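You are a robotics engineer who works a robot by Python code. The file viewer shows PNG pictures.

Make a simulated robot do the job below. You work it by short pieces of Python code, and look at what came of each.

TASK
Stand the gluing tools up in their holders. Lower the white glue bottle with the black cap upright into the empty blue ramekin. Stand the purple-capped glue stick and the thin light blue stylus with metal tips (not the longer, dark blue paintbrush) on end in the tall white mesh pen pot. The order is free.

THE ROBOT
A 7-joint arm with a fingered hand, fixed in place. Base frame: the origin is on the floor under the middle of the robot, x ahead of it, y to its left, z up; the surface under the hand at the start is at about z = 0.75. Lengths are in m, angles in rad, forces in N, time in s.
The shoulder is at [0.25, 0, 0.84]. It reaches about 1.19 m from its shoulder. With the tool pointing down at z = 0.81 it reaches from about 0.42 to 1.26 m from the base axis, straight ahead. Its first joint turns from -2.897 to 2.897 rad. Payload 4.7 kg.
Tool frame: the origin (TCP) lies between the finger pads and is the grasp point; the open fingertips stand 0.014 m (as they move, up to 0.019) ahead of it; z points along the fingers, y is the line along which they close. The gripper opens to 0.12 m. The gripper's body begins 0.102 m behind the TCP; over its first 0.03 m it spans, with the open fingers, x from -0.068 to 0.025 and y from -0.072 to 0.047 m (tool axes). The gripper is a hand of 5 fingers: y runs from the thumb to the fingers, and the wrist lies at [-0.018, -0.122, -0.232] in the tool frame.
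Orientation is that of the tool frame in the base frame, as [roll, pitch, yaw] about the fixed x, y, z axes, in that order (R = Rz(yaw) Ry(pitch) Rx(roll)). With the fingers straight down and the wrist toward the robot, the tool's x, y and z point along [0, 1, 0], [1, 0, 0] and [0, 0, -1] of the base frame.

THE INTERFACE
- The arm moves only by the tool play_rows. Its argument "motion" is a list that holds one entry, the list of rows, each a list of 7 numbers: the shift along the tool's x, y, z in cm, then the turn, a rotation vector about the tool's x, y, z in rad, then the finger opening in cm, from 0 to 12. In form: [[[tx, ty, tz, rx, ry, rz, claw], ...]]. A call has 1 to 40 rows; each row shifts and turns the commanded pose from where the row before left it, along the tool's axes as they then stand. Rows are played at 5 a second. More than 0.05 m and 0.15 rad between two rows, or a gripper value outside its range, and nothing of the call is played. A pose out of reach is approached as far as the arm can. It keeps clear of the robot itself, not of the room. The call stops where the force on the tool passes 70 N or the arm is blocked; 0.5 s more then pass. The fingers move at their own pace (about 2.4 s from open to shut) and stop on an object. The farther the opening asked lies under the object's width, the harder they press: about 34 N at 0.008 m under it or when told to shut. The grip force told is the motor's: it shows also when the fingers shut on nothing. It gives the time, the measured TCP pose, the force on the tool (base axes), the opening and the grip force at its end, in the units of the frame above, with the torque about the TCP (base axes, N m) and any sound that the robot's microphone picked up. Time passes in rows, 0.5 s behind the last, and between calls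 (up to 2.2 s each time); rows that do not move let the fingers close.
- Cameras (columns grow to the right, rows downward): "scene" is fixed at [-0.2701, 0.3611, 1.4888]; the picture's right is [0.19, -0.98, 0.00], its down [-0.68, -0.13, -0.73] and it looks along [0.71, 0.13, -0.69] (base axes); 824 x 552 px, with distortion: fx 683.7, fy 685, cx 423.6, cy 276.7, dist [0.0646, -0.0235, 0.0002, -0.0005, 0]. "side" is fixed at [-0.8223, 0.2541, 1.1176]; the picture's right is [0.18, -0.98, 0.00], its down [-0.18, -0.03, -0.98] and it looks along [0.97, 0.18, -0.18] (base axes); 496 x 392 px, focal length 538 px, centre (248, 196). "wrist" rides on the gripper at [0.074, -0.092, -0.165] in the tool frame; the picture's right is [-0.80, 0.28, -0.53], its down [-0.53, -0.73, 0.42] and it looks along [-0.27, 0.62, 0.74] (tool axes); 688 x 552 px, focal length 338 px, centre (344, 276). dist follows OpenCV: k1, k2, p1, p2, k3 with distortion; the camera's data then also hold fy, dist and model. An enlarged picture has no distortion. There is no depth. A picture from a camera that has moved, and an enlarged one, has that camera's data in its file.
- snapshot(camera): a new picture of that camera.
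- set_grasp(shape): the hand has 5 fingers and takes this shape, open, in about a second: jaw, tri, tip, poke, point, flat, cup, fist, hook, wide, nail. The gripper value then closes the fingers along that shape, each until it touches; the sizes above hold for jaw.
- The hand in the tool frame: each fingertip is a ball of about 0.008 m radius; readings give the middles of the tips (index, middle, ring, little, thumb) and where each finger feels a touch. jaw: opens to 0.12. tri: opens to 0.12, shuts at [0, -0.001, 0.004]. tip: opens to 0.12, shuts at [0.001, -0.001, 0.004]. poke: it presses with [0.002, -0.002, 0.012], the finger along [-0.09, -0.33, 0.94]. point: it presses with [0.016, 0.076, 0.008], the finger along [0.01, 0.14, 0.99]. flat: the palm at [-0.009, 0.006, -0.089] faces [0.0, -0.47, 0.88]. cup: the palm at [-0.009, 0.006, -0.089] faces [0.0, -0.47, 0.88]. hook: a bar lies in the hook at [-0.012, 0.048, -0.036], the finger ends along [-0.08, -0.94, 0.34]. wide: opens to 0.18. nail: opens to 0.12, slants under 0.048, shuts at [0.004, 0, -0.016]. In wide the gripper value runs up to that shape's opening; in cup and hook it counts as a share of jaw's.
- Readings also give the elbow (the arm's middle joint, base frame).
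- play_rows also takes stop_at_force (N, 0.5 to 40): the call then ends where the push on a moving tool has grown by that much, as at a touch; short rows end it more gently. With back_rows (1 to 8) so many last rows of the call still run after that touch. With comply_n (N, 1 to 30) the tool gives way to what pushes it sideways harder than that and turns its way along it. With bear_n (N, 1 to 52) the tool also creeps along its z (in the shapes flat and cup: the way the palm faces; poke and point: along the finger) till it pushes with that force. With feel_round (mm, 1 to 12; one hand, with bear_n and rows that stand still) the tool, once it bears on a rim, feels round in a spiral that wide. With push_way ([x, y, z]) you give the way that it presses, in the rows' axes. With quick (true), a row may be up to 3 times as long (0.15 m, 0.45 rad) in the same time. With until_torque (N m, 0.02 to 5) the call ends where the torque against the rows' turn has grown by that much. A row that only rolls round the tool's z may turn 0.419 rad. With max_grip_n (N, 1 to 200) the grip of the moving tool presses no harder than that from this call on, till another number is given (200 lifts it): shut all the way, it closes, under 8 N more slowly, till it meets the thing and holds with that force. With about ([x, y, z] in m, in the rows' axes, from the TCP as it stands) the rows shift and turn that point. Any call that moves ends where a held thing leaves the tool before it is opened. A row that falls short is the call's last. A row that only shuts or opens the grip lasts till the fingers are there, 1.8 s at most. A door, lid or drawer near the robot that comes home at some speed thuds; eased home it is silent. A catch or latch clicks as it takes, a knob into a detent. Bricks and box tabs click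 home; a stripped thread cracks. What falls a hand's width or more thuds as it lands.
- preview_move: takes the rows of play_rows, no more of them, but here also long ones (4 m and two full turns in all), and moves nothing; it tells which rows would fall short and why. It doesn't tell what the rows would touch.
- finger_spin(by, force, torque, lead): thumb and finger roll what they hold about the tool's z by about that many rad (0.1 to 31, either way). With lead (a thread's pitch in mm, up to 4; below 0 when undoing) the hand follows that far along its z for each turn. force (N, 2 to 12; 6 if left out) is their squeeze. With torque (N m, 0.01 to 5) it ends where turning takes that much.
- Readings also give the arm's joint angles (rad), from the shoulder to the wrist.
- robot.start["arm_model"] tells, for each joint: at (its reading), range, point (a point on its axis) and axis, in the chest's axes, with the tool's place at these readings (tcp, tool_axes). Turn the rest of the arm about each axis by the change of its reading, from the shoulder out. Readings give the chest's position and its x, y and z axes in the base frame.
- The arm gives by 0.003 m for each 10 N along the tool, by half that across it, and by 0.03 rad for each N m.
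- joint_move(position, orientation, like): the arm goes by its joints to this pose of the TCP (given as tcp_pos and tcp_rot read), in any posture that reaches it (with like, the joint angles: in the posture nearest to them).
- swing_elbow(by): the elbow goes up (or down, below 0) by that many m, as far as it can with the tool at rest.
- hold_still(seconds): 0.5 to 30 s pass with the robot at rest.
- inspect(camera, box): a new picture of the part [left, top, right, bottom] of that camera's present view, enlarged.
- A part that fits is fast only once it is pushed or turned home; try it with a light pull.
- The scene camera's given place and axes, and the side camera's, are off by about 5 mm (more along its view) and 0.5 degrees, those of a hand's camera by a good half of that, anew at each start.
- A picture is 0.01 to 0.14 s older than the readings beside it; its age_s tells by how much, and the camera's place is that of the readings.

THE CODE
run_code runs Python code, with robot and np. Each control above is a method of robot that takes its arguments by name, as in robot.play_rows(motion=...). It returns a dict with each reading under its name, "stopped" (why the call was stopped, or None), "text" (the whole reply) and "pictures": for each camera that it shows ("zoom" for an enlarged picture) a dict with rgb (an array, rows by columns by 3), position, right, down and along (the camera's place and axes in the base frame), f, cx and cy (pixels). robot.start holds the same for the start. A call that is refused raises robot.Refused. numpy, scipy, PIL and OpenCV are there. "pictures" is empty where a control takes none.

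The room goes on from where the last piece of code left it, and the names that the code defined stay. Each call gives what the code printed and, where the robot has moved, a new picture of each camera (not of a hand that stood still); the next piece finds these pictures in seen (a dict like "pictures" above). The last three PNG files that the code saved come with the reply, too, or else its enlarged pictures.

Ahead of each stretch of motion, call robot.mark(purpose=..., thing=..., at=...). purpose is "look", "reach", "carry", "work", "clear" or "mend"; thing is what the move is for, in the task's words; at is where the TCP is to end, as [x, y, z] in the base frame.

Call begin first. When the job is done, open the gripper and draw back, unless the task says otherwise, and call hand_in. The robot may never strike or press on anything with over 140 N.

Request:
begin()

```text
The code runs in /workdir/runs/start0.
clock: 0.0
tcp_pos: [0.348, 0.3244, 0.956]
tcp_rot: [3.142, 0.0, 1.572]
contact_force: [0.3, 0.5, -0.7]
torque: [0.02, 0.01, -0.01]
width: 0.1194
grip_force: 0.0
shape: jaw
fingertips: [[0.0072, 0.0675, 0.0048], [-0.013, 0.0682, 0.0053], [-0.033, 0.0687, -0.0003], [-0.0515, 0.0672, -0.0222], [-0.0005, -0.0691, 0.0031]]
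joint angles: [-1.648, -0.428, 0.223, 2.152, -0.667, 1.316, 1.862]
elbow: [0.2606, -0.1071, 1.3086]
chest position: [0.2502, -0.0009, 0.8403]
chest axes: [[1.0, 0.0004, -0.0001], [-0.0004, 1.0, 0.0], [0.0001, 0.0, 1.0]]
at 0 s; pictures: scene, wrist, side
```

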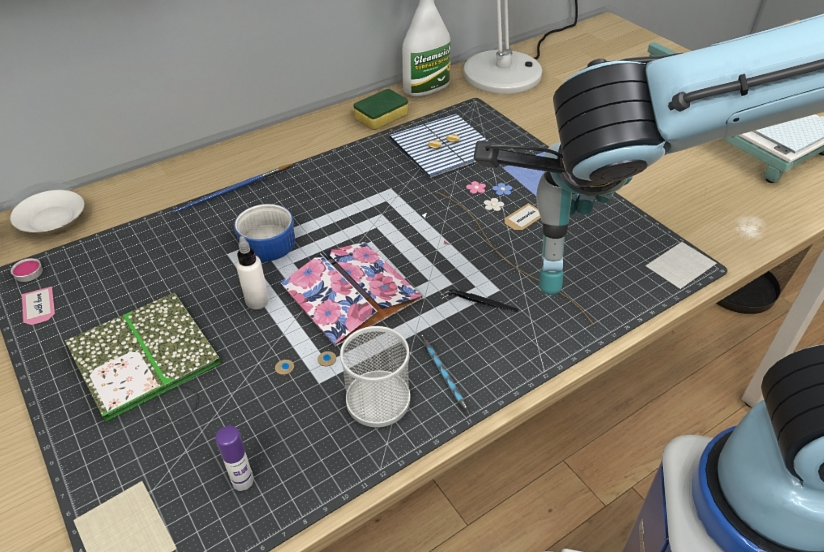

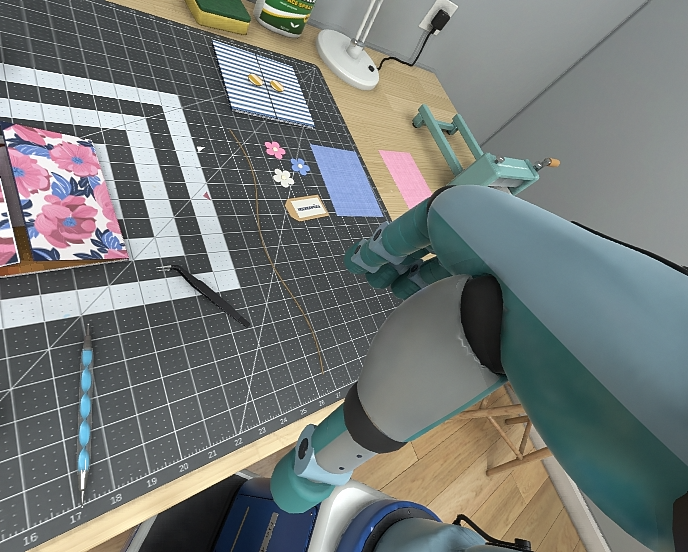

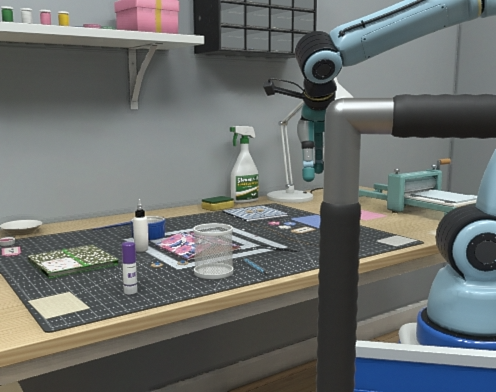

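```python
import numpy as np, json
from PIL import Image
S=robot.start
print(S.keys())
for k,v in S['pictures'].items():
    print(k,{a:(b if a!='rgb' else b.shape) for a,b in v.items()})
print(S['arm_model'])
print(S['text'])
z1=robot.inspect(camera='scene',box=[200,190,320,320])
z2=robot.inspect(camera='scene',box=[330,310,480,440])
z3=robot.inspect(camera='scene',box=[185,410,285,505])
for z in (z1,z2,z3):
    print({a:(b if a!='rgb' else b.shape) for a,b in z['pictures']['zoom'].items()})
```

```text
dict_keys(['stopped', 'text', 'clock', 'tcp_pos', 'tcp_rot', 'contact_force', 'torque', 'width', 'grip_force', 'shape', 'fingertips', 'joint angles', 'elbow', 'chest position', 'chest axes', 'pictures', 'arm_model'])
scene {'position': array([-0.2701,  0.3611,  1.4888]), 'right': array([ 0.1857, -0.9826,  0.    ]), 'down': array([-0.6763, -0.1278, -0.7255]), 'along': array([ 0.7128,  0.1347, -0.6883]), 'f': 683.7, 'cx': 423.6, 'cy': 276.7, 'fy': 685.0, 'dist': array([ 0.0646, -0.0235,  0.0002, -0.0005,  0.    ]), 'model': 'radial', 'age_s': 0.048, 'rgb': (552, 824, 3)}
wrist {'position': array([0.2552, 0.3995, 1.1213]), 'right': array([ 0.2806, -0.8035,  0.525 ]), 'down': array([-0.7321, -0.5329, -0.4242]), 'along': array([ 0.6207, -0.2653, -0.7378]), 'f': 338.4, 'cx': 344.0, 'cy': 276.0, 'age_s': 0.049, 'rgb': (552, 688, 3)}
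side {'position': array([-0.8223,  0.2541,  1.1176]), 'right': array([ 0.1812, -0.9834,  0.    ]), 'down': array([-0.1753, -0.0323, -0.984 ]), 'along': array([ 0.9677,  0.1783, -0.1783]), 'f': 538.5, 'cx': 248.0, 'cy': 196.0, 'age_s': 0.037, 'rgb': (392, 496, 3)}
{'at': [-1.64811, -0.42708, 0.22375, 2.15164, -0.66741, 1.31598, 1.86279], 'range': [[-2.86234, 2.86234], [-1.46608, 2.05949], [-0.45379, 1.65806], [0.03491, 2.56563], [-2.86234, 2.86234], [-2.00713, 2.00713], [-3.00197, 3.00197]], 'point': [[-0.0001, 0.0, -0.1599], [-0.0001, 0.0, 0.0001], [0.0077, -0.1007, 0.222], [0.0083, -0.1083, 0.4694], [-0.0029, 0.0356, 0.4579], [-0.024, 0.3081, 0.3495], [0.0181, 0.3081, 0.2935]], 'axis': [[0.0001, 0.0, -1.0], [-0.997, -0.0773, -0.0001], [-0.997, -0.0773, -0.0001], [-0.997, -0.0773, -0.0001], [-0.0718, 0.9268, -0.3686], [-0.7654, -0.2882, -0.5755], [0.6008, 0.0005, -0.7994]], 'slides': [False, False, False, False, False, False, False], 'tcp': [0.0982, 0.3261, 0.117], 'tool_axes': [[-0.0007, 1.0, 0.0001], [1.0, 0.0007, -0.0012], [-0.0012, 0.0001, -1.0]]}
clock: 0.0
tcp_pos: [0.348, 0.3244, 0.956]
tcp_rot: [3.142, 0.0, 1.572]
contact_force: [0.3, 0.5, -0.7]
torque: [0.02, 0.01, -0.01]
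width: 0.1194
grip_force: 0.0
shape: jaw
fingertips: [[0.0072, 0.0675, 0.0048], [-0.013, 0.0682, 0.0053], [-0.033, 0.0687, -0.0003], [-0.0515, 0.0672, -0.0222], [-0.0005, -0.0691, 0.0031]]
joint angles: [-1.648, -0.428, 0.223, 2.152, -0.667, 1.316, 1.862]
elbow: [0.2606, -0.1071, 1.3086]
chest position: [0.2502, -0.0009, 0.8403]
chest axes: [[1.0, 0.0004, -0.0001], [-0.0004, 1.0, 0.0], [0.0001, 0.0, 1.0]]
{'position': array([-0.2701,  0.3611,  1.4888]), 'right': array([ 0.1857, -0.9826,  0.    ]), 'down': array([-0.6763, -0.1278, -0.7255]), 'along': array([ 0.7128,  0.1347, -0.6883]), 'f': 2900.8, 'cx': 1102.1, 'cy': 366.2, 'age_s': 0.048, 'rgb': (549, 824, 3)}
{'position': array([-0.2701,  0.3611,  1.4888]), 'right': array([ 0.1857, -0.9826,  0.    ]), 'down': array([-0.6763, -0.1278, -0.7255]), 'along': array([ 0.7128,  0.1347, -0.6883]), 'f': 2908.0, 'cx': 490.7, 'cy': -141.3, 'age_s': 0.048, 'rgb': (549, 824, 3)}
{'position': array([-0.2701,  0.3611,  1.4888]), 'right': array([ 0.1857, -0.9826,  0.    ]), 'down': array([-0.6763, -0.1278, -0.7255]), 'along': array([ 0.7128,  0.1347, -0.6883]), 'f': 3994.8, 'cx': 1502.7, 'cy': -769.8, 'age_s': 0.048, 'rgb': (549, 824, 3)}
at 0 s; pictures: 002_zoom.png, 003_zoom.png, 004_zoom.png
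```

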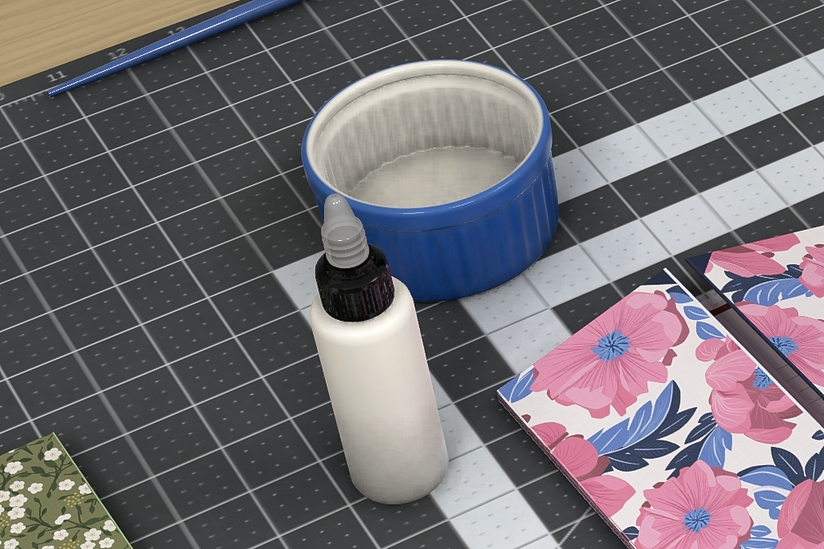

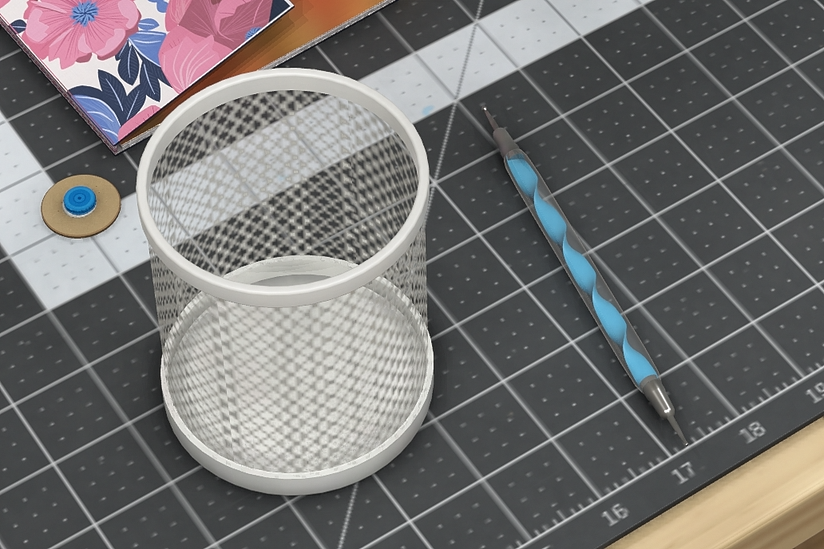

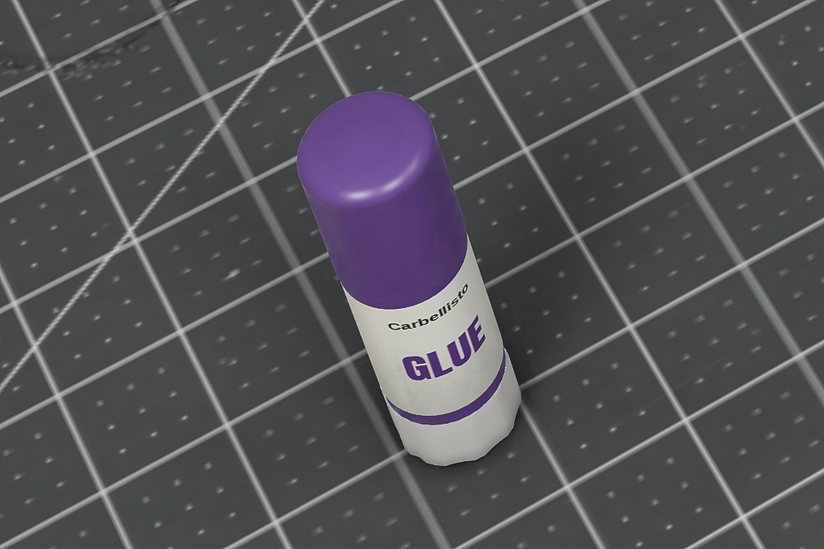

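```python
Z={'s_bottle':z1['pictures']['zoom'],'s_pot':z2['pictures']['zoom'],'s_stick':z3['pictures']['zoom']}
Z['d_left']=robot.inspect(camera='side',box=[95,190,195,300])['pictures']['zoom']
Z['d_pot']=robot.inspect(camera='side',box=[180,210,290,295])['pictures']['zoom']
Z['w_sty']=robot.inspect(camera='wrist',box=[0,310,200,520])['pictures']['zoom']
for k in ['d_left','d_pot','w_sty']:
    print(k,{a:(b if a!='rgb' else b.shape) for a,b in Z[k].items()})
```

```text
d_left {'position': array([-0.8223,  0.2541,  1.1176]), 'right': array([ 0.1812, -0.9834,  0.    ]), 'down': array([-0.1753, -0.0323, -0.984 ]), 'along': array([ 0.9677,  0.1783, -0.1783]), 'f': 1919.0, 'cx': 615.1, 'cy': 21.4, 'age_s': 0.037, 'rgb': (392, 496, 3)}
d_pot {'position': array([-0.8223,  0.2541,  1.1176]), 'right': array([ 0.1812, -0.9834,  0.    ]), 'down': array([-0.1753, -0.0323, -0.984 ]), 'along': array([ 0.9677,  0.1783, -0.1783]), 'f': 2428.2, 'cx': 306.6, 'cy': -58.8, 'age_s': 0.037, 'rgb': (392, 496, 3)}
w_sty {'position': array([0.2552, 0.3995, 1.1213]), 'right': array([ 0.2806, -0.8035,  0.525 ]), 'down': array([-0.7321, -0.5329, -0.4242]), 'along': array([ 0.6207, -0.2653, -0.7378]), 'f': 889.4, 'cx': 904.2, 'cy': -89.4, 'age_s': 0.049, 'rgb': (552, 688, 3)}
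at 0 s; pictures: 005_zoom.png, 006_zoom.png, 007_zoom.png
```

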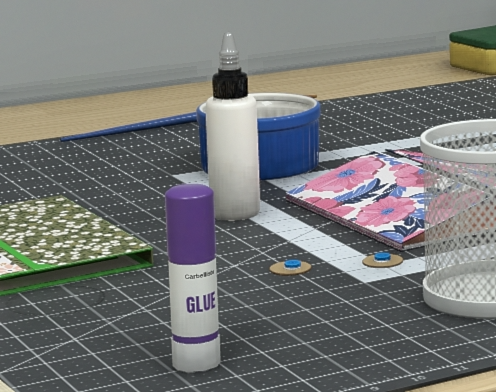

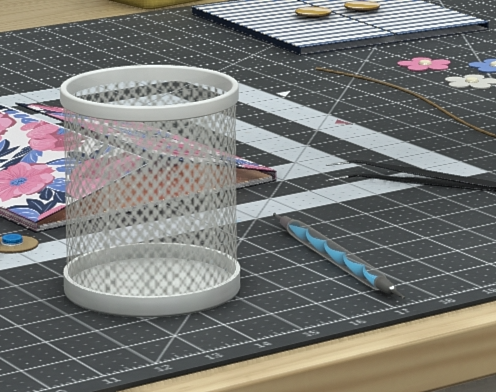

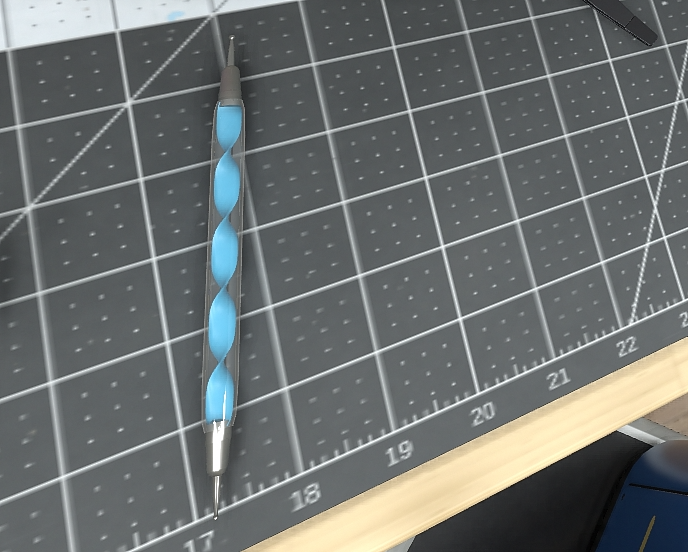

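```python
import cv2
from scipy.spatial.transform import Rotation as Rot
from scipy.optimize import least_squares
np.set_printoptions(precision=4,suppress=True)
def ray(c,u,v):
    fy=c.get('fy',c['f'])
    if 'dist' in c:
        K=np.array([[c['f'],0,c['cx']],[0,fy,c['cy']],[0,0,1]])
        x,y=cv2.undistortPoints(np.array([[[u,v]]],float),K,np.array(c['dist'],float)).ravel()
    else:
        x=(u-c['cx'])/c['f'];y=(v-c['cy'])/fy
    d=c['right']*x+c['down']*y+c['along']
    return np.array(c['position']),d/np.linalg.norm(d)
def proj(c,P):
    P=np.atleast_2d(P)-c['position']
    M=np.linalg.inv(np.array([c['right'],c['down'],c['along']]).T)
    q=P@M.T
    x=q[:,0]/q[:,2];y=q[:,1]/q[:,2]
    if 'dist' in c:
        k1,k2,p1,p2,k3=c['dist'];r2=x*x+y*y;g=1+k1*r2+k2*r2**2+k3*r2**3
        x,y=x*g+2*p1*x*y+p2*(r2+2*x*x),y*g+p1*(r2+2*y*y)+2*p2*x*y
    return np.stack([c['cx']+c['f']*x,c['cy']+c.get('fy',c['f'])*y],1)
def onz(c,u,v,z):
    o,d=ray(c,u,v);return o+d*(z-o[2])/d[2]
def tri(*obs):
    A=np.zeros((3,3));b=np.zeros(3);rs=[ray(*o) for o in obs]
    for o,d in rs:
        M=np.eye(3)-np.outer(d,d);A+=M;b+=M@o
    p=np.linalg.solve(A,b)
    return p,[round(float(np.linalg.norm(np.cross(p-o,d))),4) for o,d in rs]
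print('sty far',tri((Z['s_pot'],484,107),(Z['w_sty'],232,38),(Z['d_pot'],274,214)),tri((Z['s_pot'],484,107),(Z['w_sty'],232,38)))
print('sty near',tri((Z['s_pot'],685,443),(Z['w_sty'],216,517),(Z['d_pot'],400,297)),tri((Z['s_pot'],685,443),(Z['w_sty'],216,517)))
print('bottle tip',tri((Z['s_bottle'],335,198),(Z['d_left'],228,34)))
print('stick top',tri((Z['s_stick'],365,143),(Z['d_left'],189,189)))
print('pot top',tri((Z['s_pot'],283,181),(Z['d_pot'],150,84)))
print('button',tri((Z['s_pot'],80,198),(Z['d_pot'],12,237)))
print('ram top',tri((Z['s_bottle'],427,134),(Z['d_left'],259,104)))
for z in (0.75,0.755):
    print(z,onz(Z['s_pot'],484,107,z),onz(Z['w_sty'],232,38,z),onz(Z['s_pot'],685,443,z),onz(Z['w_sty'],216,517,z))
```

```text
sty far (array([0.3513, 0.4828, 0.7634]), [0.0087, 0.006, 0.0059]) (array([0.3401, 0.4761, 0.7886]), [0.0026, 0.0026])
sty near (array([0.2347, 0.4005, 0.763 ]), [0.0068, 0.0043, 0.0063]) (array([0.2323, 0.398 , 0.7778]), [0.0001, 0.0001])
bottle tip (array([0.3974, 0.7454, 0.8749]), [0.0023, 0.0023])
stick top (array([0.1088, 0.6532, 0.8475]), [0.0027, 0.0027])
pot top (array([0.2481, 0.5225, 0.8503]), [0.003, 0.003])
button (array([0.3078, 0.6101, 0.753 ]), [0.0029, 0.0029])
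ram top (array([0.5246, 0.774 , 0.7966]), [0.0024, 0.0024])
0.75 [0.3745 0.4852 0.75  ] [0.3496 0.482  0.75  ] [0.2519 0.3995 0.75  ] [0.2304 0.3977 0.75  ]
0.755 [0.3702 0.4844 0.755 ] [0.3483 0.4809 0.755 ] [0.2484 0.3993 0.755 ] [0.2308 0.3977 0.755 ]
at 0 s; pictures: none, as the robot has not moved
```

```python
P0=S['pictures']
def ortho(c,x0,x1,y0,y1,z,res=0.0007):
    xs=np.arange(x1,x0,-res);ys=np.arange(y1,y0,-res)
    X,Y=np.meshgrid(xs,ys,indexing='ij')
    uv=proj(c,np.stack([X.ravel(),Y.ravel(),np.full(X.size,z)],1)).astype(np.float32)
    return cv2.remap(c['rgb'],uv[:,0].reshape(X.shape),uv[:,1].reshape(X.shape),cv2.INTER_CUBIC)
a=ortho(P0['scene'],0.0,0.8,-0.1,1.0,0.752,0.001)
b=ortho(P0['wrist'],0.0,0.8,-0.1,1.0,0.752,0.001)
Image.fromarray(a).save('o_scene.png');Image.fromarray(b).save('o_wrist.png')
```

```text
at 0 s; pictures: o_scene.png, o_wrist.png
```

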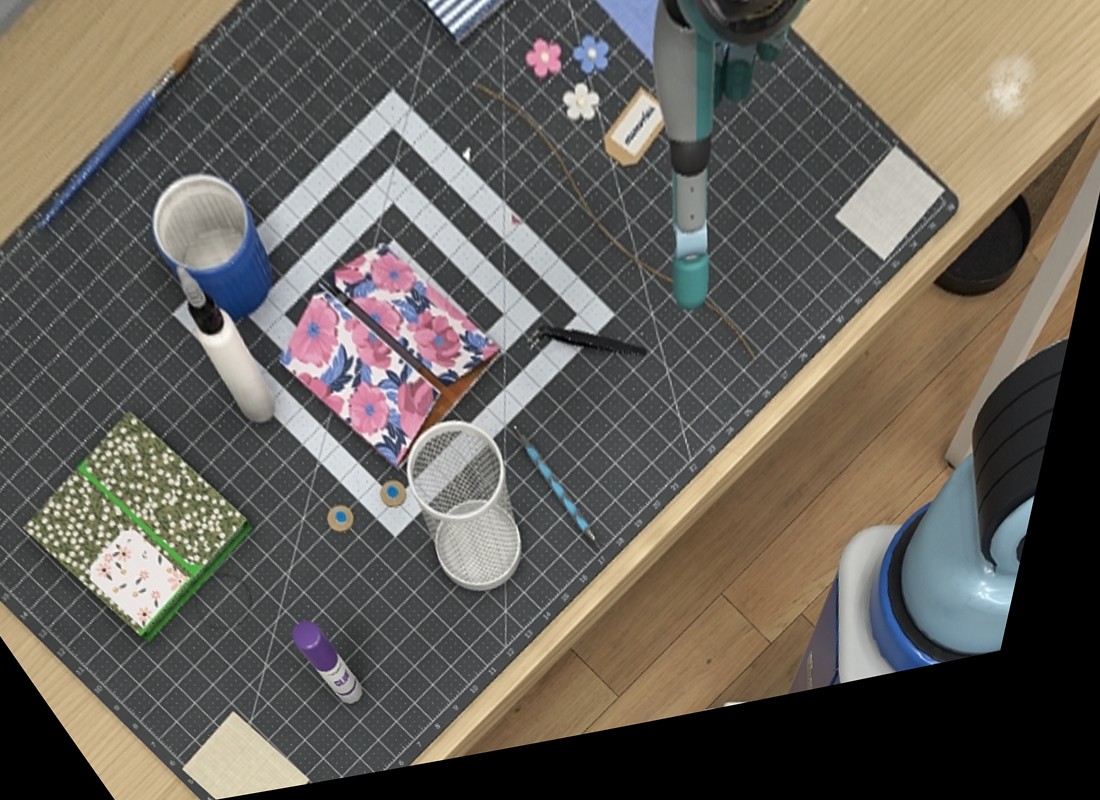

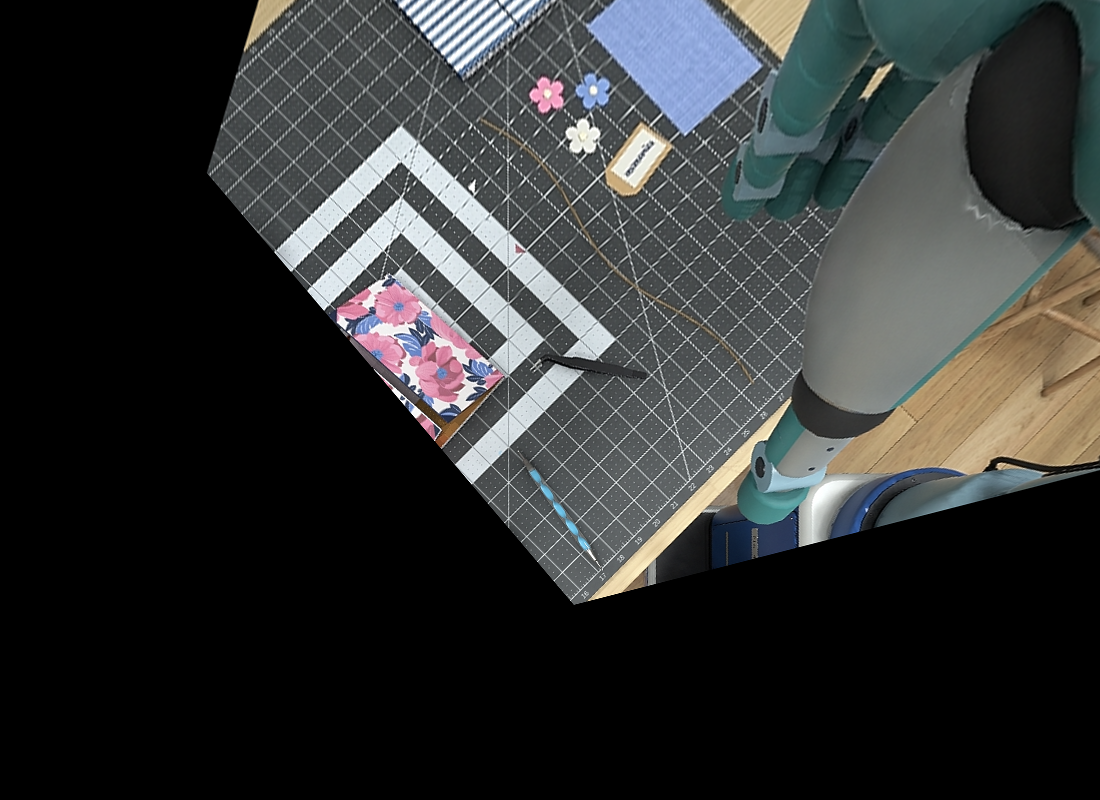

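```python
from scipy import ndimage as ndi
IN=0.0254
def camR(c):
    M=np.array([c['right'],c['down'],c['along']]).T
    U,_,Vt=np.linalg.svd(M);return U@Vt
def withpose(c,pos,R):
    d=dict(c);d['position']=np.array(pos);d['right'],d['down'],d['along']=R[:,0],R[:,1],R[:,2];return d
def o2w(px,py): return np.array([0.8-px*0+0-py*0.001,1.0-px*0.001,0.752])
# mat frame: origin at the near-left corner of the outer white square
th=np.arctan2(*(o2w(613,314)-o2w(396,537))[[1,0]])
print(np.degrees(th))
def mat2base(M,uv,pitch=IN):
    uv=np.atleast_2d(uv)*pitch;c,s=np.cos(M[3]),np.sin(M[3])
    return np.stack([M[0]+c*uv[:,0]-s*uv[:,1],M[1]+s*uv[:,0]+c*uv[:,1],np.full(len(uv),M[2])],1)
Mref=np.array([0.25,0.60,0.752,th])
def fitcam(c,uv,px,M=Mref,w=1e-3):
    R0=camR(c);P=mat2base(M,uv)
    def mk(p): return withpose(c,c['position']+p[:3],Rot.from_rotvec(p[3:]).as_matrix()@R0)
    f=lambda p:np.r_[(proj(mk(p),P)-px).ravel(),w*p[:3]/0.01,w*p[3:]/0.01]
    r=least_squares(f,np.zeros(6),loss='soft_l1',f_scale=0.3)
    return mk(r.x),np.linalg.norm(proj(mk(r.x),P)-px,axis=1)
def matortho(c,M=Mref,u0=-12,u1=26,v0=-8,v1=20,n=30):
    us=np.arange(u0*n,u1*n+1)/n;vs=np.arange(v1*n,v0*n-1,-1)/n
    U,V=np.meshgrid(us,vs)
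    P=mat2base(M,np.stack([U.ravel(),V.ravel()],1))
    uv=proj(c,P).astype(np.float32)
    uv[((P-c['position'])@c['along'])<0.02]=-10
    return cv2.remap(c['rgb'],uv[:,0].reshape(U.shape),uv[:,1].reshape(U.shape),cv2.INTER_CUBIC)
cs=P0['scene']
px=proj(cs,np.array([o2w(396,537),o2w(613,314),o2w(394,89),o2w(172,314)]))
cs1,e=fitcam(cs,np.array([[0,0],[12,0],[12,12],[0,12]]),px,w=0.3);print(e,cs1['position']-cs['position'])
im=matortho(cs1).copy()
for i in range(0,im.shape[0],30):
    for j in range(0,im.shape[1],30): im[i,j]=(255,0,0);im[min(i+1,im.shape[0]-1),j]=(255,0,0)
Image.fromarray(im).save('m_scene.png')
```

```text
-44.218742338391344
[0.197  0.3556 1.7331 0.2063] [ 0.0087  0.0002 -0.0026]
at 0 s; pictures: m_scene.png
```

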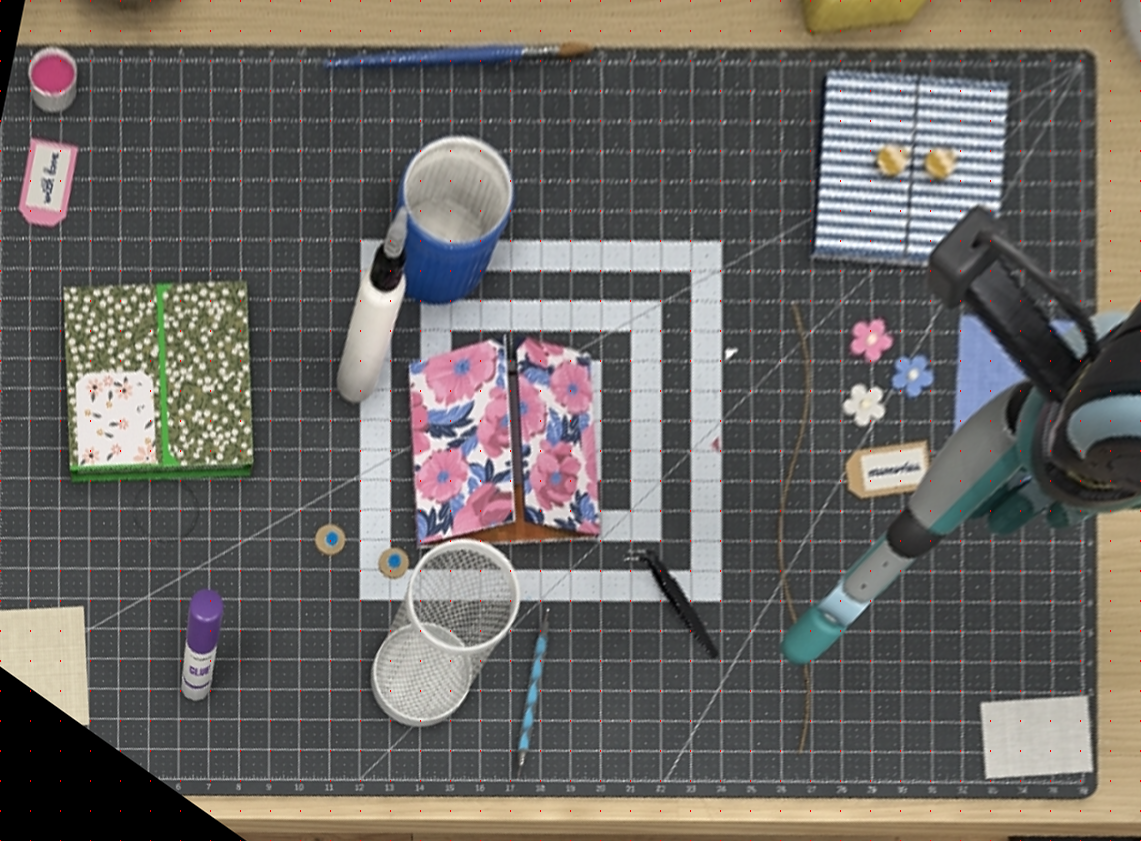

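```python
def crossings(c,M=Mref,rad=5,n=30,thr=4):
    u0,u1,v0,v1=-12,26,-8,20
    im=matortho(c,M,u0,u1,v0,v1,n).astype(np.float32)
    g=im.mean(2);sat=im.max(2)-im.min(2)
    r=ndi.gaussian_filter(g,1.0)-ndi.gaussian_filter(g,3.5)
    UV=[];PX=[]
    for v in range(-5,18):
        for u in range(-11,24):
            j=(u-u0)*n;i=(v1-v)*n
            w=g[i-13:i+14,j-13:j+14]
            if w.min()<15 or np.median(w)>125 or np.percentile(sat[i-13:i+14,j-13:j+14],97)>25 or np.percentile(w,80)>150: continue
            rr=r[i-13:i+14,j-13:j+14]
            pc=np.median(rr,0);pr=np.median(rr,1)
            ok=True;o=[]
            for p in (pc,pr):
                k=13-rad+np.argmax(p[13-rad:14+rad])
                if p[k]<thr or abs(k-13)==rad: ok=False;break
                o.append(k-13+0.5*(p[k-1]-p[k+1])/(p[k-1]-2*p[k]+p[k+1]))
            if not ok: continue
            UV.append((u,v));PX.append(proj(c,mat2base(M,[u+o[0]/n,v-o[1]/n]))[0])
    return np.array(UV,float),np.array(PX)
def refine(c,M=Mref,its=3,rad=6):
    for it in range(its):
        uv,px=crossings(c,M,rad=rad if it==0 else 4)
        c,e=fitcam(c,uv,px,M)
    k=e<0.8
    return c,uv[k],px[k],e
cs2,uvS,pxS,e=refine(cs1);print(len(uvS),np.median(e),cs2['position']-cs['position'],np.degrees(Rot.from_matrix(camR(cs2)@camR(cs).T).as_rotvec()))
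cw=P0['wrist']
px=proj(cw,np.array([o2w(615,338),o2w(402,126),o2w(690,479),o2w(402,200),o2w(601,564)]))
cw1,e=fitcam(cw,np.array([[12,0],[12,12],[10.15,-6],[10,10],[5,-6]]),px,w=0.3);print(e)
cw2,uvW,pxW,e=refine(cw1);print(len(uvW),np.median(e),cw2['position']-cw['position'],np.degrees(Rot.from_matrix(camR(cw2)@camR(cw).T).as_rotvec()))
cd=P0['side']
Image.fromarray(matortho(cw2)).save('m_wrist.png')
Image.fromarray(matortho(cd)).save('m_side.png')
```

```text
404 0.07227518167291153 [ 0.0092 -0.0042 -0.0082] [-0.1609  0.6966  0.6817]
[0.7187 0.5843 5.1521 1.6392 0.2422]
178 0.11583417483668353 [0.006  0.     0.0011] [ 0.0499 -0.0638  0.6608]
at 0 s; pictures: m_wrist.png, m_side.png
```

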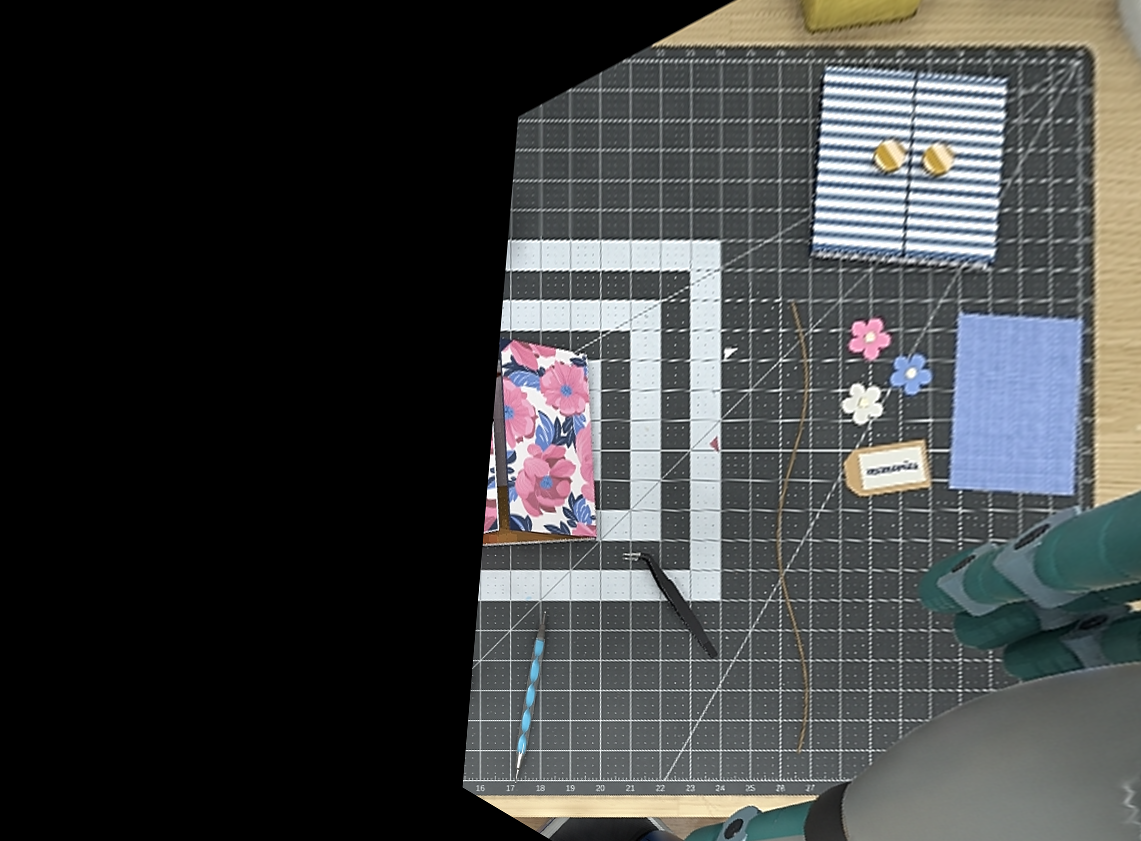

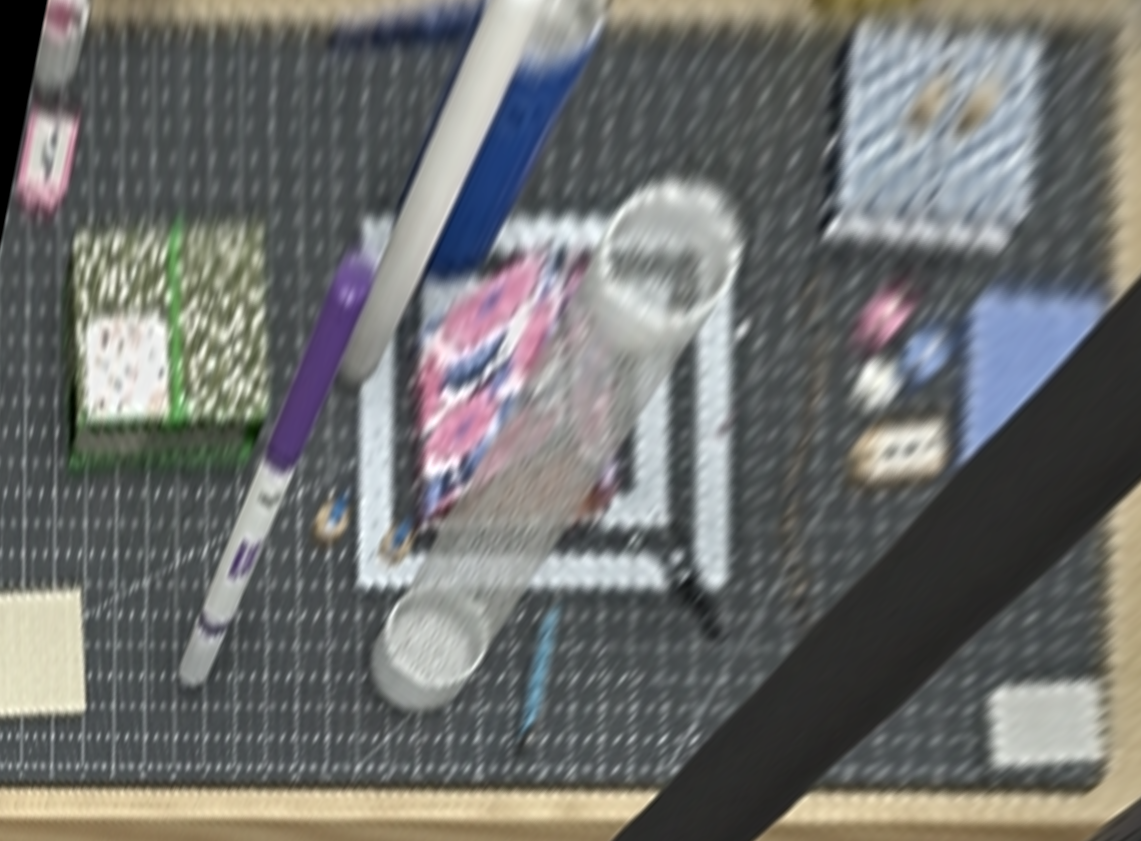

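```python
def mkcam(c,p): return withpose(c,c['position']+p[:3],Rot.from_rotvec(p[3:]).as_matrix()@camR(c))
def f(p):
    M=p[:4];a=p[4:10];b=p[10:16]
    return np.r_[(proj(mkcam(cs,a),mat2base(M,uvS))-pxS).ravel()/0.2,(proj(mkcam(cw,b),mat2base(M,uvW))-pxW).ravel()/0.2,
      a[:3]/0.006,a[3:]/0.008,b[:3]/0.0025,b[3:]/0.004]
r=least_squares(f,np.r_[Mref,np.zeros(12)]);M=r.x[:4]
print(M,np.degrees(M[3]),r.x[4:10],r.x[10:])
CS=mkcam(cs,r.x[4:10]);CW=mkcam(cw,r.x[10:16])
# side: correspondences read from the rectified picture
def m2uv(j,i): return np.array([j/30-12,20-i/30])
obs=[((358,589),(0,0)),((726,585),(12,0)),((362,215),(0,12)),((81,590),m2uv(83.5,606)),((86,712),m2uv(88,725)),((990,766),m2uv(986,778)),((990,685),m2uv(981,703)),((668,524),(10,2)),((742,328),m2uv(730,353))]
px=proj(cd,mat2base(Mref,np.array([m2uv(*o[0]) for o in obs])))
CD,e=fitcam(cd,np.array([o[1] for o in obs],float),px,M,w=0.8);print(e,CD['position']-cd['position'],np.degrees(Rot.from_matrix(camR(CD)@camR(cd).T).as_rotvec()))
def cal(z,C): return withpose(z,C['position'],camR(C))
for k in Z: Z[k]=cal(Z[k],{'s':CS,'d':CD,'w':CW}[k[0]])
print('sty far',tri((Z['s_pot'],484,107),(Z['w_sty'],232,38),(Z['d_pot'],274,214)))
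print('sty near',tri((Z['s_pot'],685,443),(Z['w_sty'],216,517),(Z['d_pot'],400,297)))
print('bottle tip',tri((Z['s_bottle'],335,198),(Z['d_left'],228,34)))
print('stick top',tri((Z['s_stick'],365,143),(Z['d_left'],189,189)))
print('pot top',tri((Z['s_pot'],283,181),(Z['d_pot'],150,84)))
print('ram top',tri((Z['s_bottle'],427,134),(Z['d_left'],259,104)))
```

```text
[ 0.2459  0.5998  0.7522 -0.7832] -44.87427298701323 [ 0.0023  0.0015 -0.008  -0.0027  0.0122  0.0005] [-0.0004 -0.0003  0.0014  0.0008 -0.0011  0.0002]
[0.6665 0.4586 0.7573 0.2531 0.489  0.4363 0.6786 1.0471 0.4618] [-0.0058  0.0024  0.0015] [-0.065   0.2175 -0.4432]
sty far (array([0.3489, 0.4812, 0.7553]), [0.0006, 0.0004, 0.0005])
sty near (array([0.2309, 0.3985, 0.7554]), [0.0006, 0.0007, 0.001])
bottle tip (array([0.3731, 0.732 , 0.8759]), [0.0001, 0.0001])
stick top (array([0.0955, 0.6456, 0.848 ]), [0.0014, 0.0014])
pot top (array([0.2313, 0.5161, 0.8505]), [0.0003, 0.0003])
ram top (array([0.4946, 0.7585, 0.7992]), [0.0005, 0.0005])
at 0 s; pictures: none, as the robot has not moved
```

```python
from PIL import ImageDraw
ZT=0.7522
def circ(c,z,r,n=48):
    t=np.linspace(0,2*np.pi,n);return np.stack([c[0]+r*np.cos(t),c[1]+r*np.sin(t),np.full(n,z)],1)
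def overlay(c,curves,name=None,s=1):
    im=Image.fromarray(c['rgb']).resize((c['rgb'].shape[1]*s,c['rgb'].shape[0]*s),Image.LANCZOS);d=ImageDraw.Draw(im)
    for P in curves:
        uv=(proj(c,P)+0.5)*s-0.5;d.line([tuple(x) for x in uv],fill=(255,0,0),width=1)
    if name: im.save(name)
    return im
bot=np.array([0.3731,0.732]);stick=np.array([0.0955,0.6456]);pot=np.array([0.2313,0.5161]);ram=np.array([0.4946,0.7585])
cv=[circ(bot,ZT,0.017),circ(bot,0.832,0.0175),circ(bot,0.837,0.011),circ(bot,0.853,0.011),circ(stick,ZT,0.0125),circ(stick,0.846,0.0125),circ(pot,ZT,0.041),circ(pot,0.8505,0.041),circ(pot,0.8505,0.037),circ(ram,ZT,0.041),circ(ram,0.799,0.044)]
A=Image.new('RGB',(1648,1098))
A.paste(overlay(Z['s_bottle'],cv),(0,0));A.paste(overlay(Z['s_pot'],cv),(824,0));A.paste(overlay(Z['s_stick'],cv),(0,549));A.save('ov1.png')
A=Image.new('RGB',(1984,784));A.paste(overlay(Z['d_left'],cv,s=2),(0,0));A.paste(overlay(Z['d_pot'],cv,s=2),(992,0));A.save('ov2.png')
```

```text
at 0 s; pictures: ov1.png, ov2.png
```

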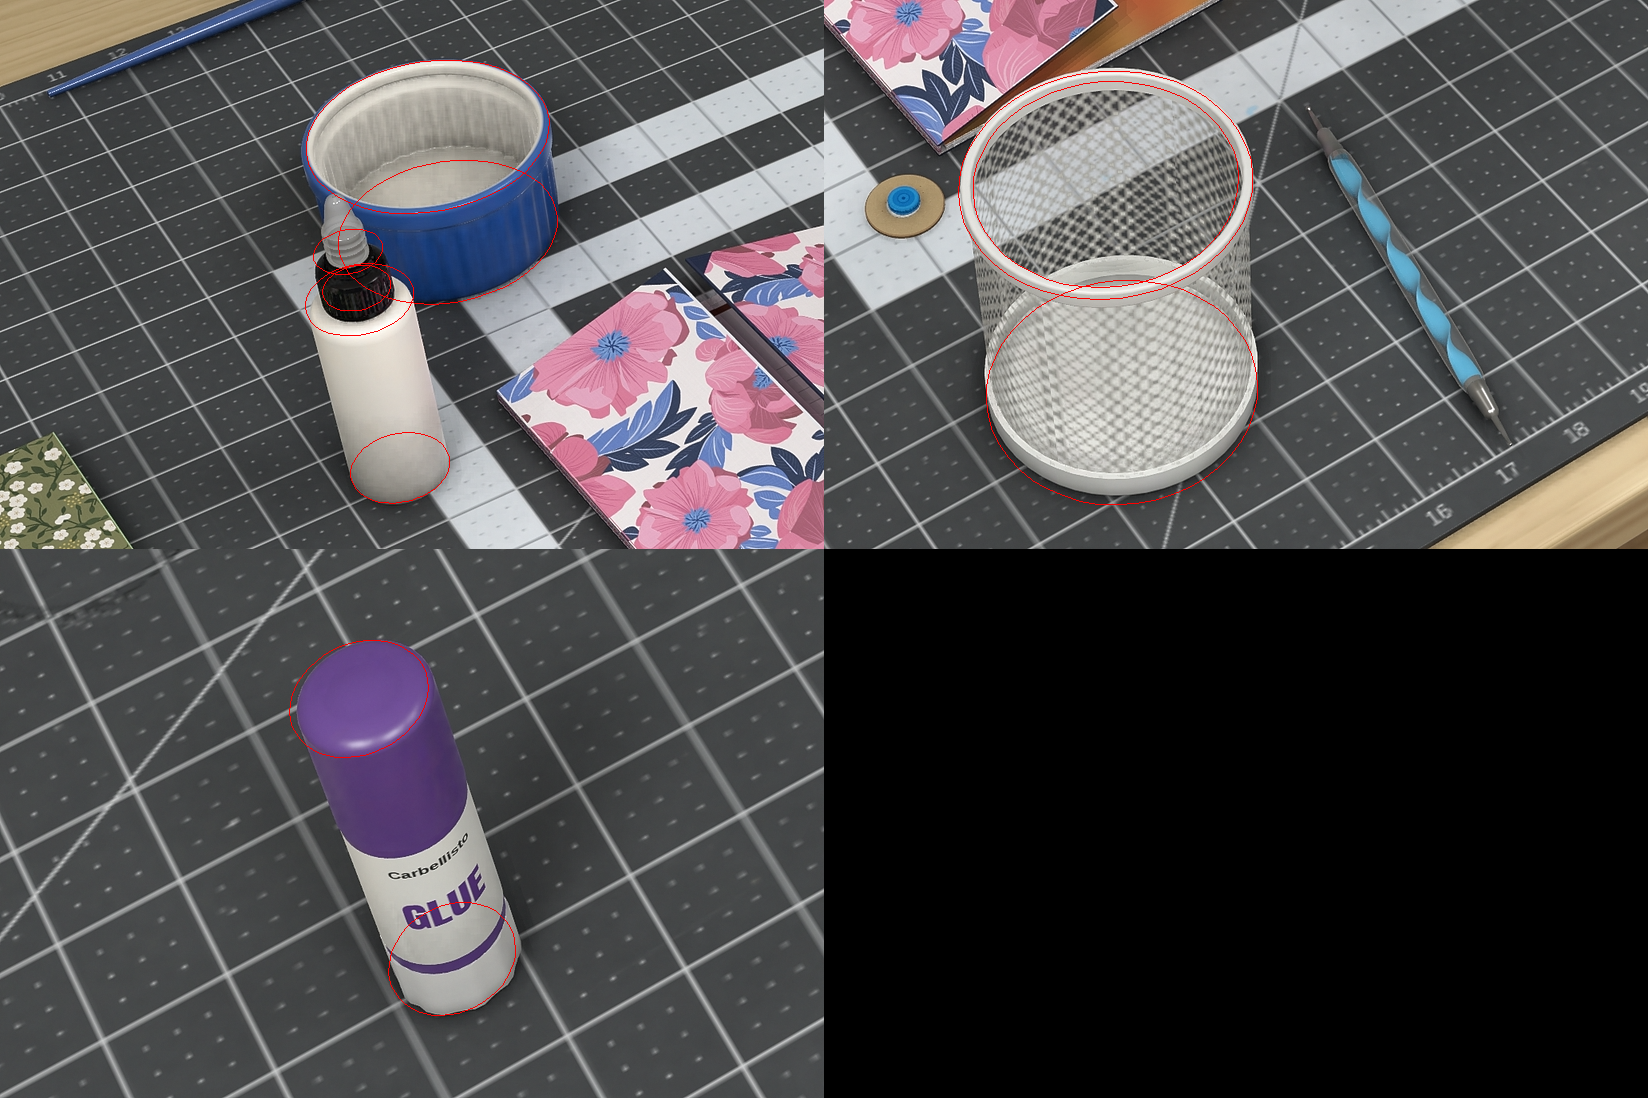

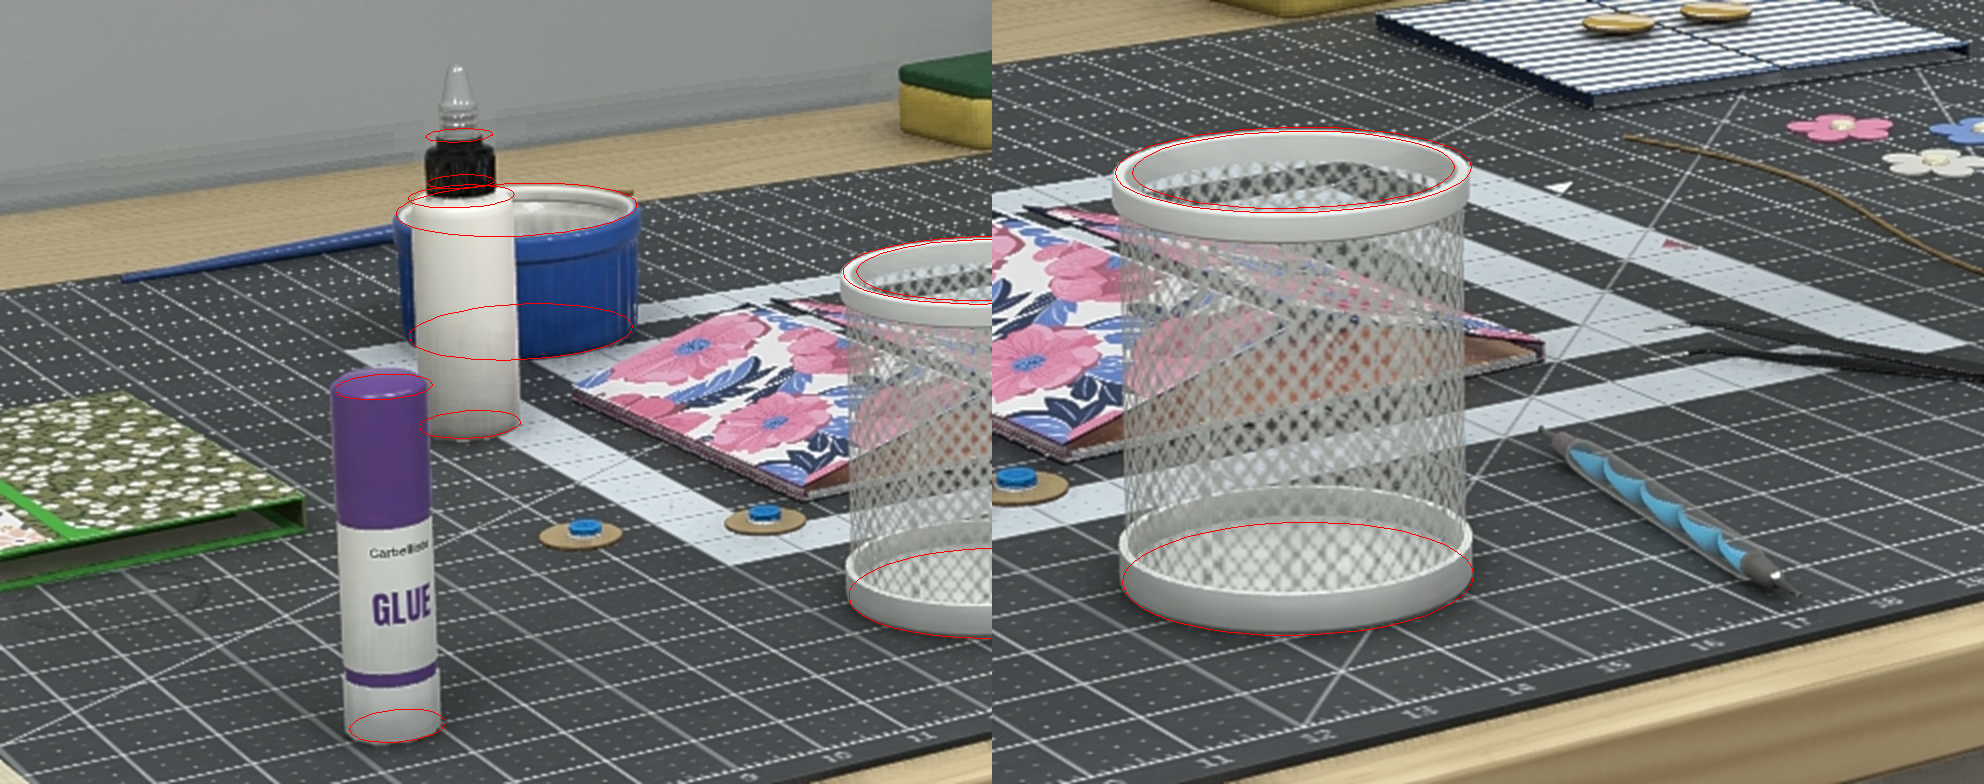

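```python
from scipy.interpolate import PchipInterpolator, CubicSpline
from scipy.spatial.transform import Slerp, RotationSpline
stick=np.array([0.0956,0.6447]);pot=np.array([0.2332,0.5167])
def Rdown(hd,tilt=0):
    h=np.radians(hd);y=np.array([np.cos(h),np.sin(h),0]);z=np.array([0,0,-1.]);x=np.cross(y,z)
    return np.array([x,y,z]).T@Rot.from_rotvec([0,-np.radians(tilt),0]).as_matrix()
def pose(r): return np.array(r['tcp_pos']),Rot.from_euler('xyz',r['tcp_rot']).as_matrix()
def torows(p,R,seq):
    rows=[]
    for q,Q,w in seq:
        rows.append([float(v) for v in np.r_[R.T@(q-p)*100,Rot.from_matrix(R.T@Q).as_rotvec(),w]]);p,R=q,Q
    return rows
def path(p,R,w,wps,v=0.038,om=0.12,ease=3,blend=0.03):
    """smooth path through (pos,R,opening cm) waypoints, corners rounded, speed eased at both ends"""
    P=[np.array(p)]+[np.array(a[0],float) for a in wps];Q=[R]+[a[1] for a in wps];W=[w]+[a[2] for a in wps]
    L=[max(np.linalg.norm(P[i+1]-P[i])/v,Rot.from_matrix(Q[i].T@Q[i+1]).magnitude()/om,1e-3) for i in range(len(wps))]
    T=np.r_[0,np.cumsum(L)];dt=0.02;n=int(T[-1]/dt)+2;t=np.linspace(0,T[-1],n)
    pp=np.stack([np.interp(t,T,np.array(P)[:,k]) for k in range(3)],1)
    qq=Slerp(T,Rot.from_matrix(np.array(Q)))(t).as_quat()
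    for i in range(1,n):
        if qq[i]@qq[i-1]<0: qq[i]*=-1
    A=np.c_[pp,qq,np.interp(t,T,W)]
    k=max(1,min(int(blend/v/(t[1]-t[0])),n//2-1))
    E=np.r_[2*A[0]-A[k:0:-1],A,2*A[-1]-A[-2:-k-2:-1]]
    A=np.stack([np.convolve(E[:,j],np.ones(2*k+1)/(2*k+1),'valid') for j in range(8)],1)
    N=int(np.ceil(T[-1]+ease));i=np.arange(N)+0.5
    sp=np.minimum(1,np.minimum(i,N-i)/ease);s=np.cumsum(sp)/sp.sum()*T[-1]
    B=np.stack([np.interp(s,t,A[:,j]) for j in range(8)],1)
    return [(b[:3],Rot.from_quat(b[3:7]).as_matrix(),float(np.clip(b[7],0,12))) for b in B]
def show(r):
    print(r['text'])
p,R=pose(S)
print(Rdown(125,72))
hs=np.degrees(np.arctan2(0.4812-0.3985,0.3489-0.2309))+90;print(hs)
keys=[(np.r_[bot,0.91],Rdown(70),7),(np.r_[bot,0.82],Rdown(70),7),(np.r_[ram,0.89],Rdown(70),7),(np.r_[ram,0.826],Rdown(70),7),(np.r_[stick,0.92],Rdown(125),7),(np.r_[stick,0.845],Rdown(125),7),(np.r_[pot,0.96],Rdown(125),7),(np.r_[pot,0.85],Rdown(125),7),
 (np.array([0.325,0.464,0.88]),Rdown(125),7),(np.array([0.325,0.464,0.75]),Rdown(125),7),(np.array([0.325,0.464,0.9]),Rdown(125),7),(np.r_[pot+[0.03,0.02],0.99],Rdown(125,72),7),(np.r_[pot+[0.03,0.02],0.865],Rdown(125,72),7)]
print(robot.preview_move(motion=[torows(p,R,keys)])['text'])
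```

```text
[[-0.2531 -0.5736  0.7791]
 [-0.1772  0.8192  0.5455]
 [-0.9511  0.     -0.309 ]]
125.02459497446392
every row is in reach
fingertips at the last pose, as now bent (base frame): [[0.226, 0.595, 0.858], [0.232, 0.599, 0.877], [0.232, 0.601, 0.897], [0.221, 0.59, 0.921], [0.305, 0.484, 0.865]]
at 0 s; pictures: scene, wrist, side
```

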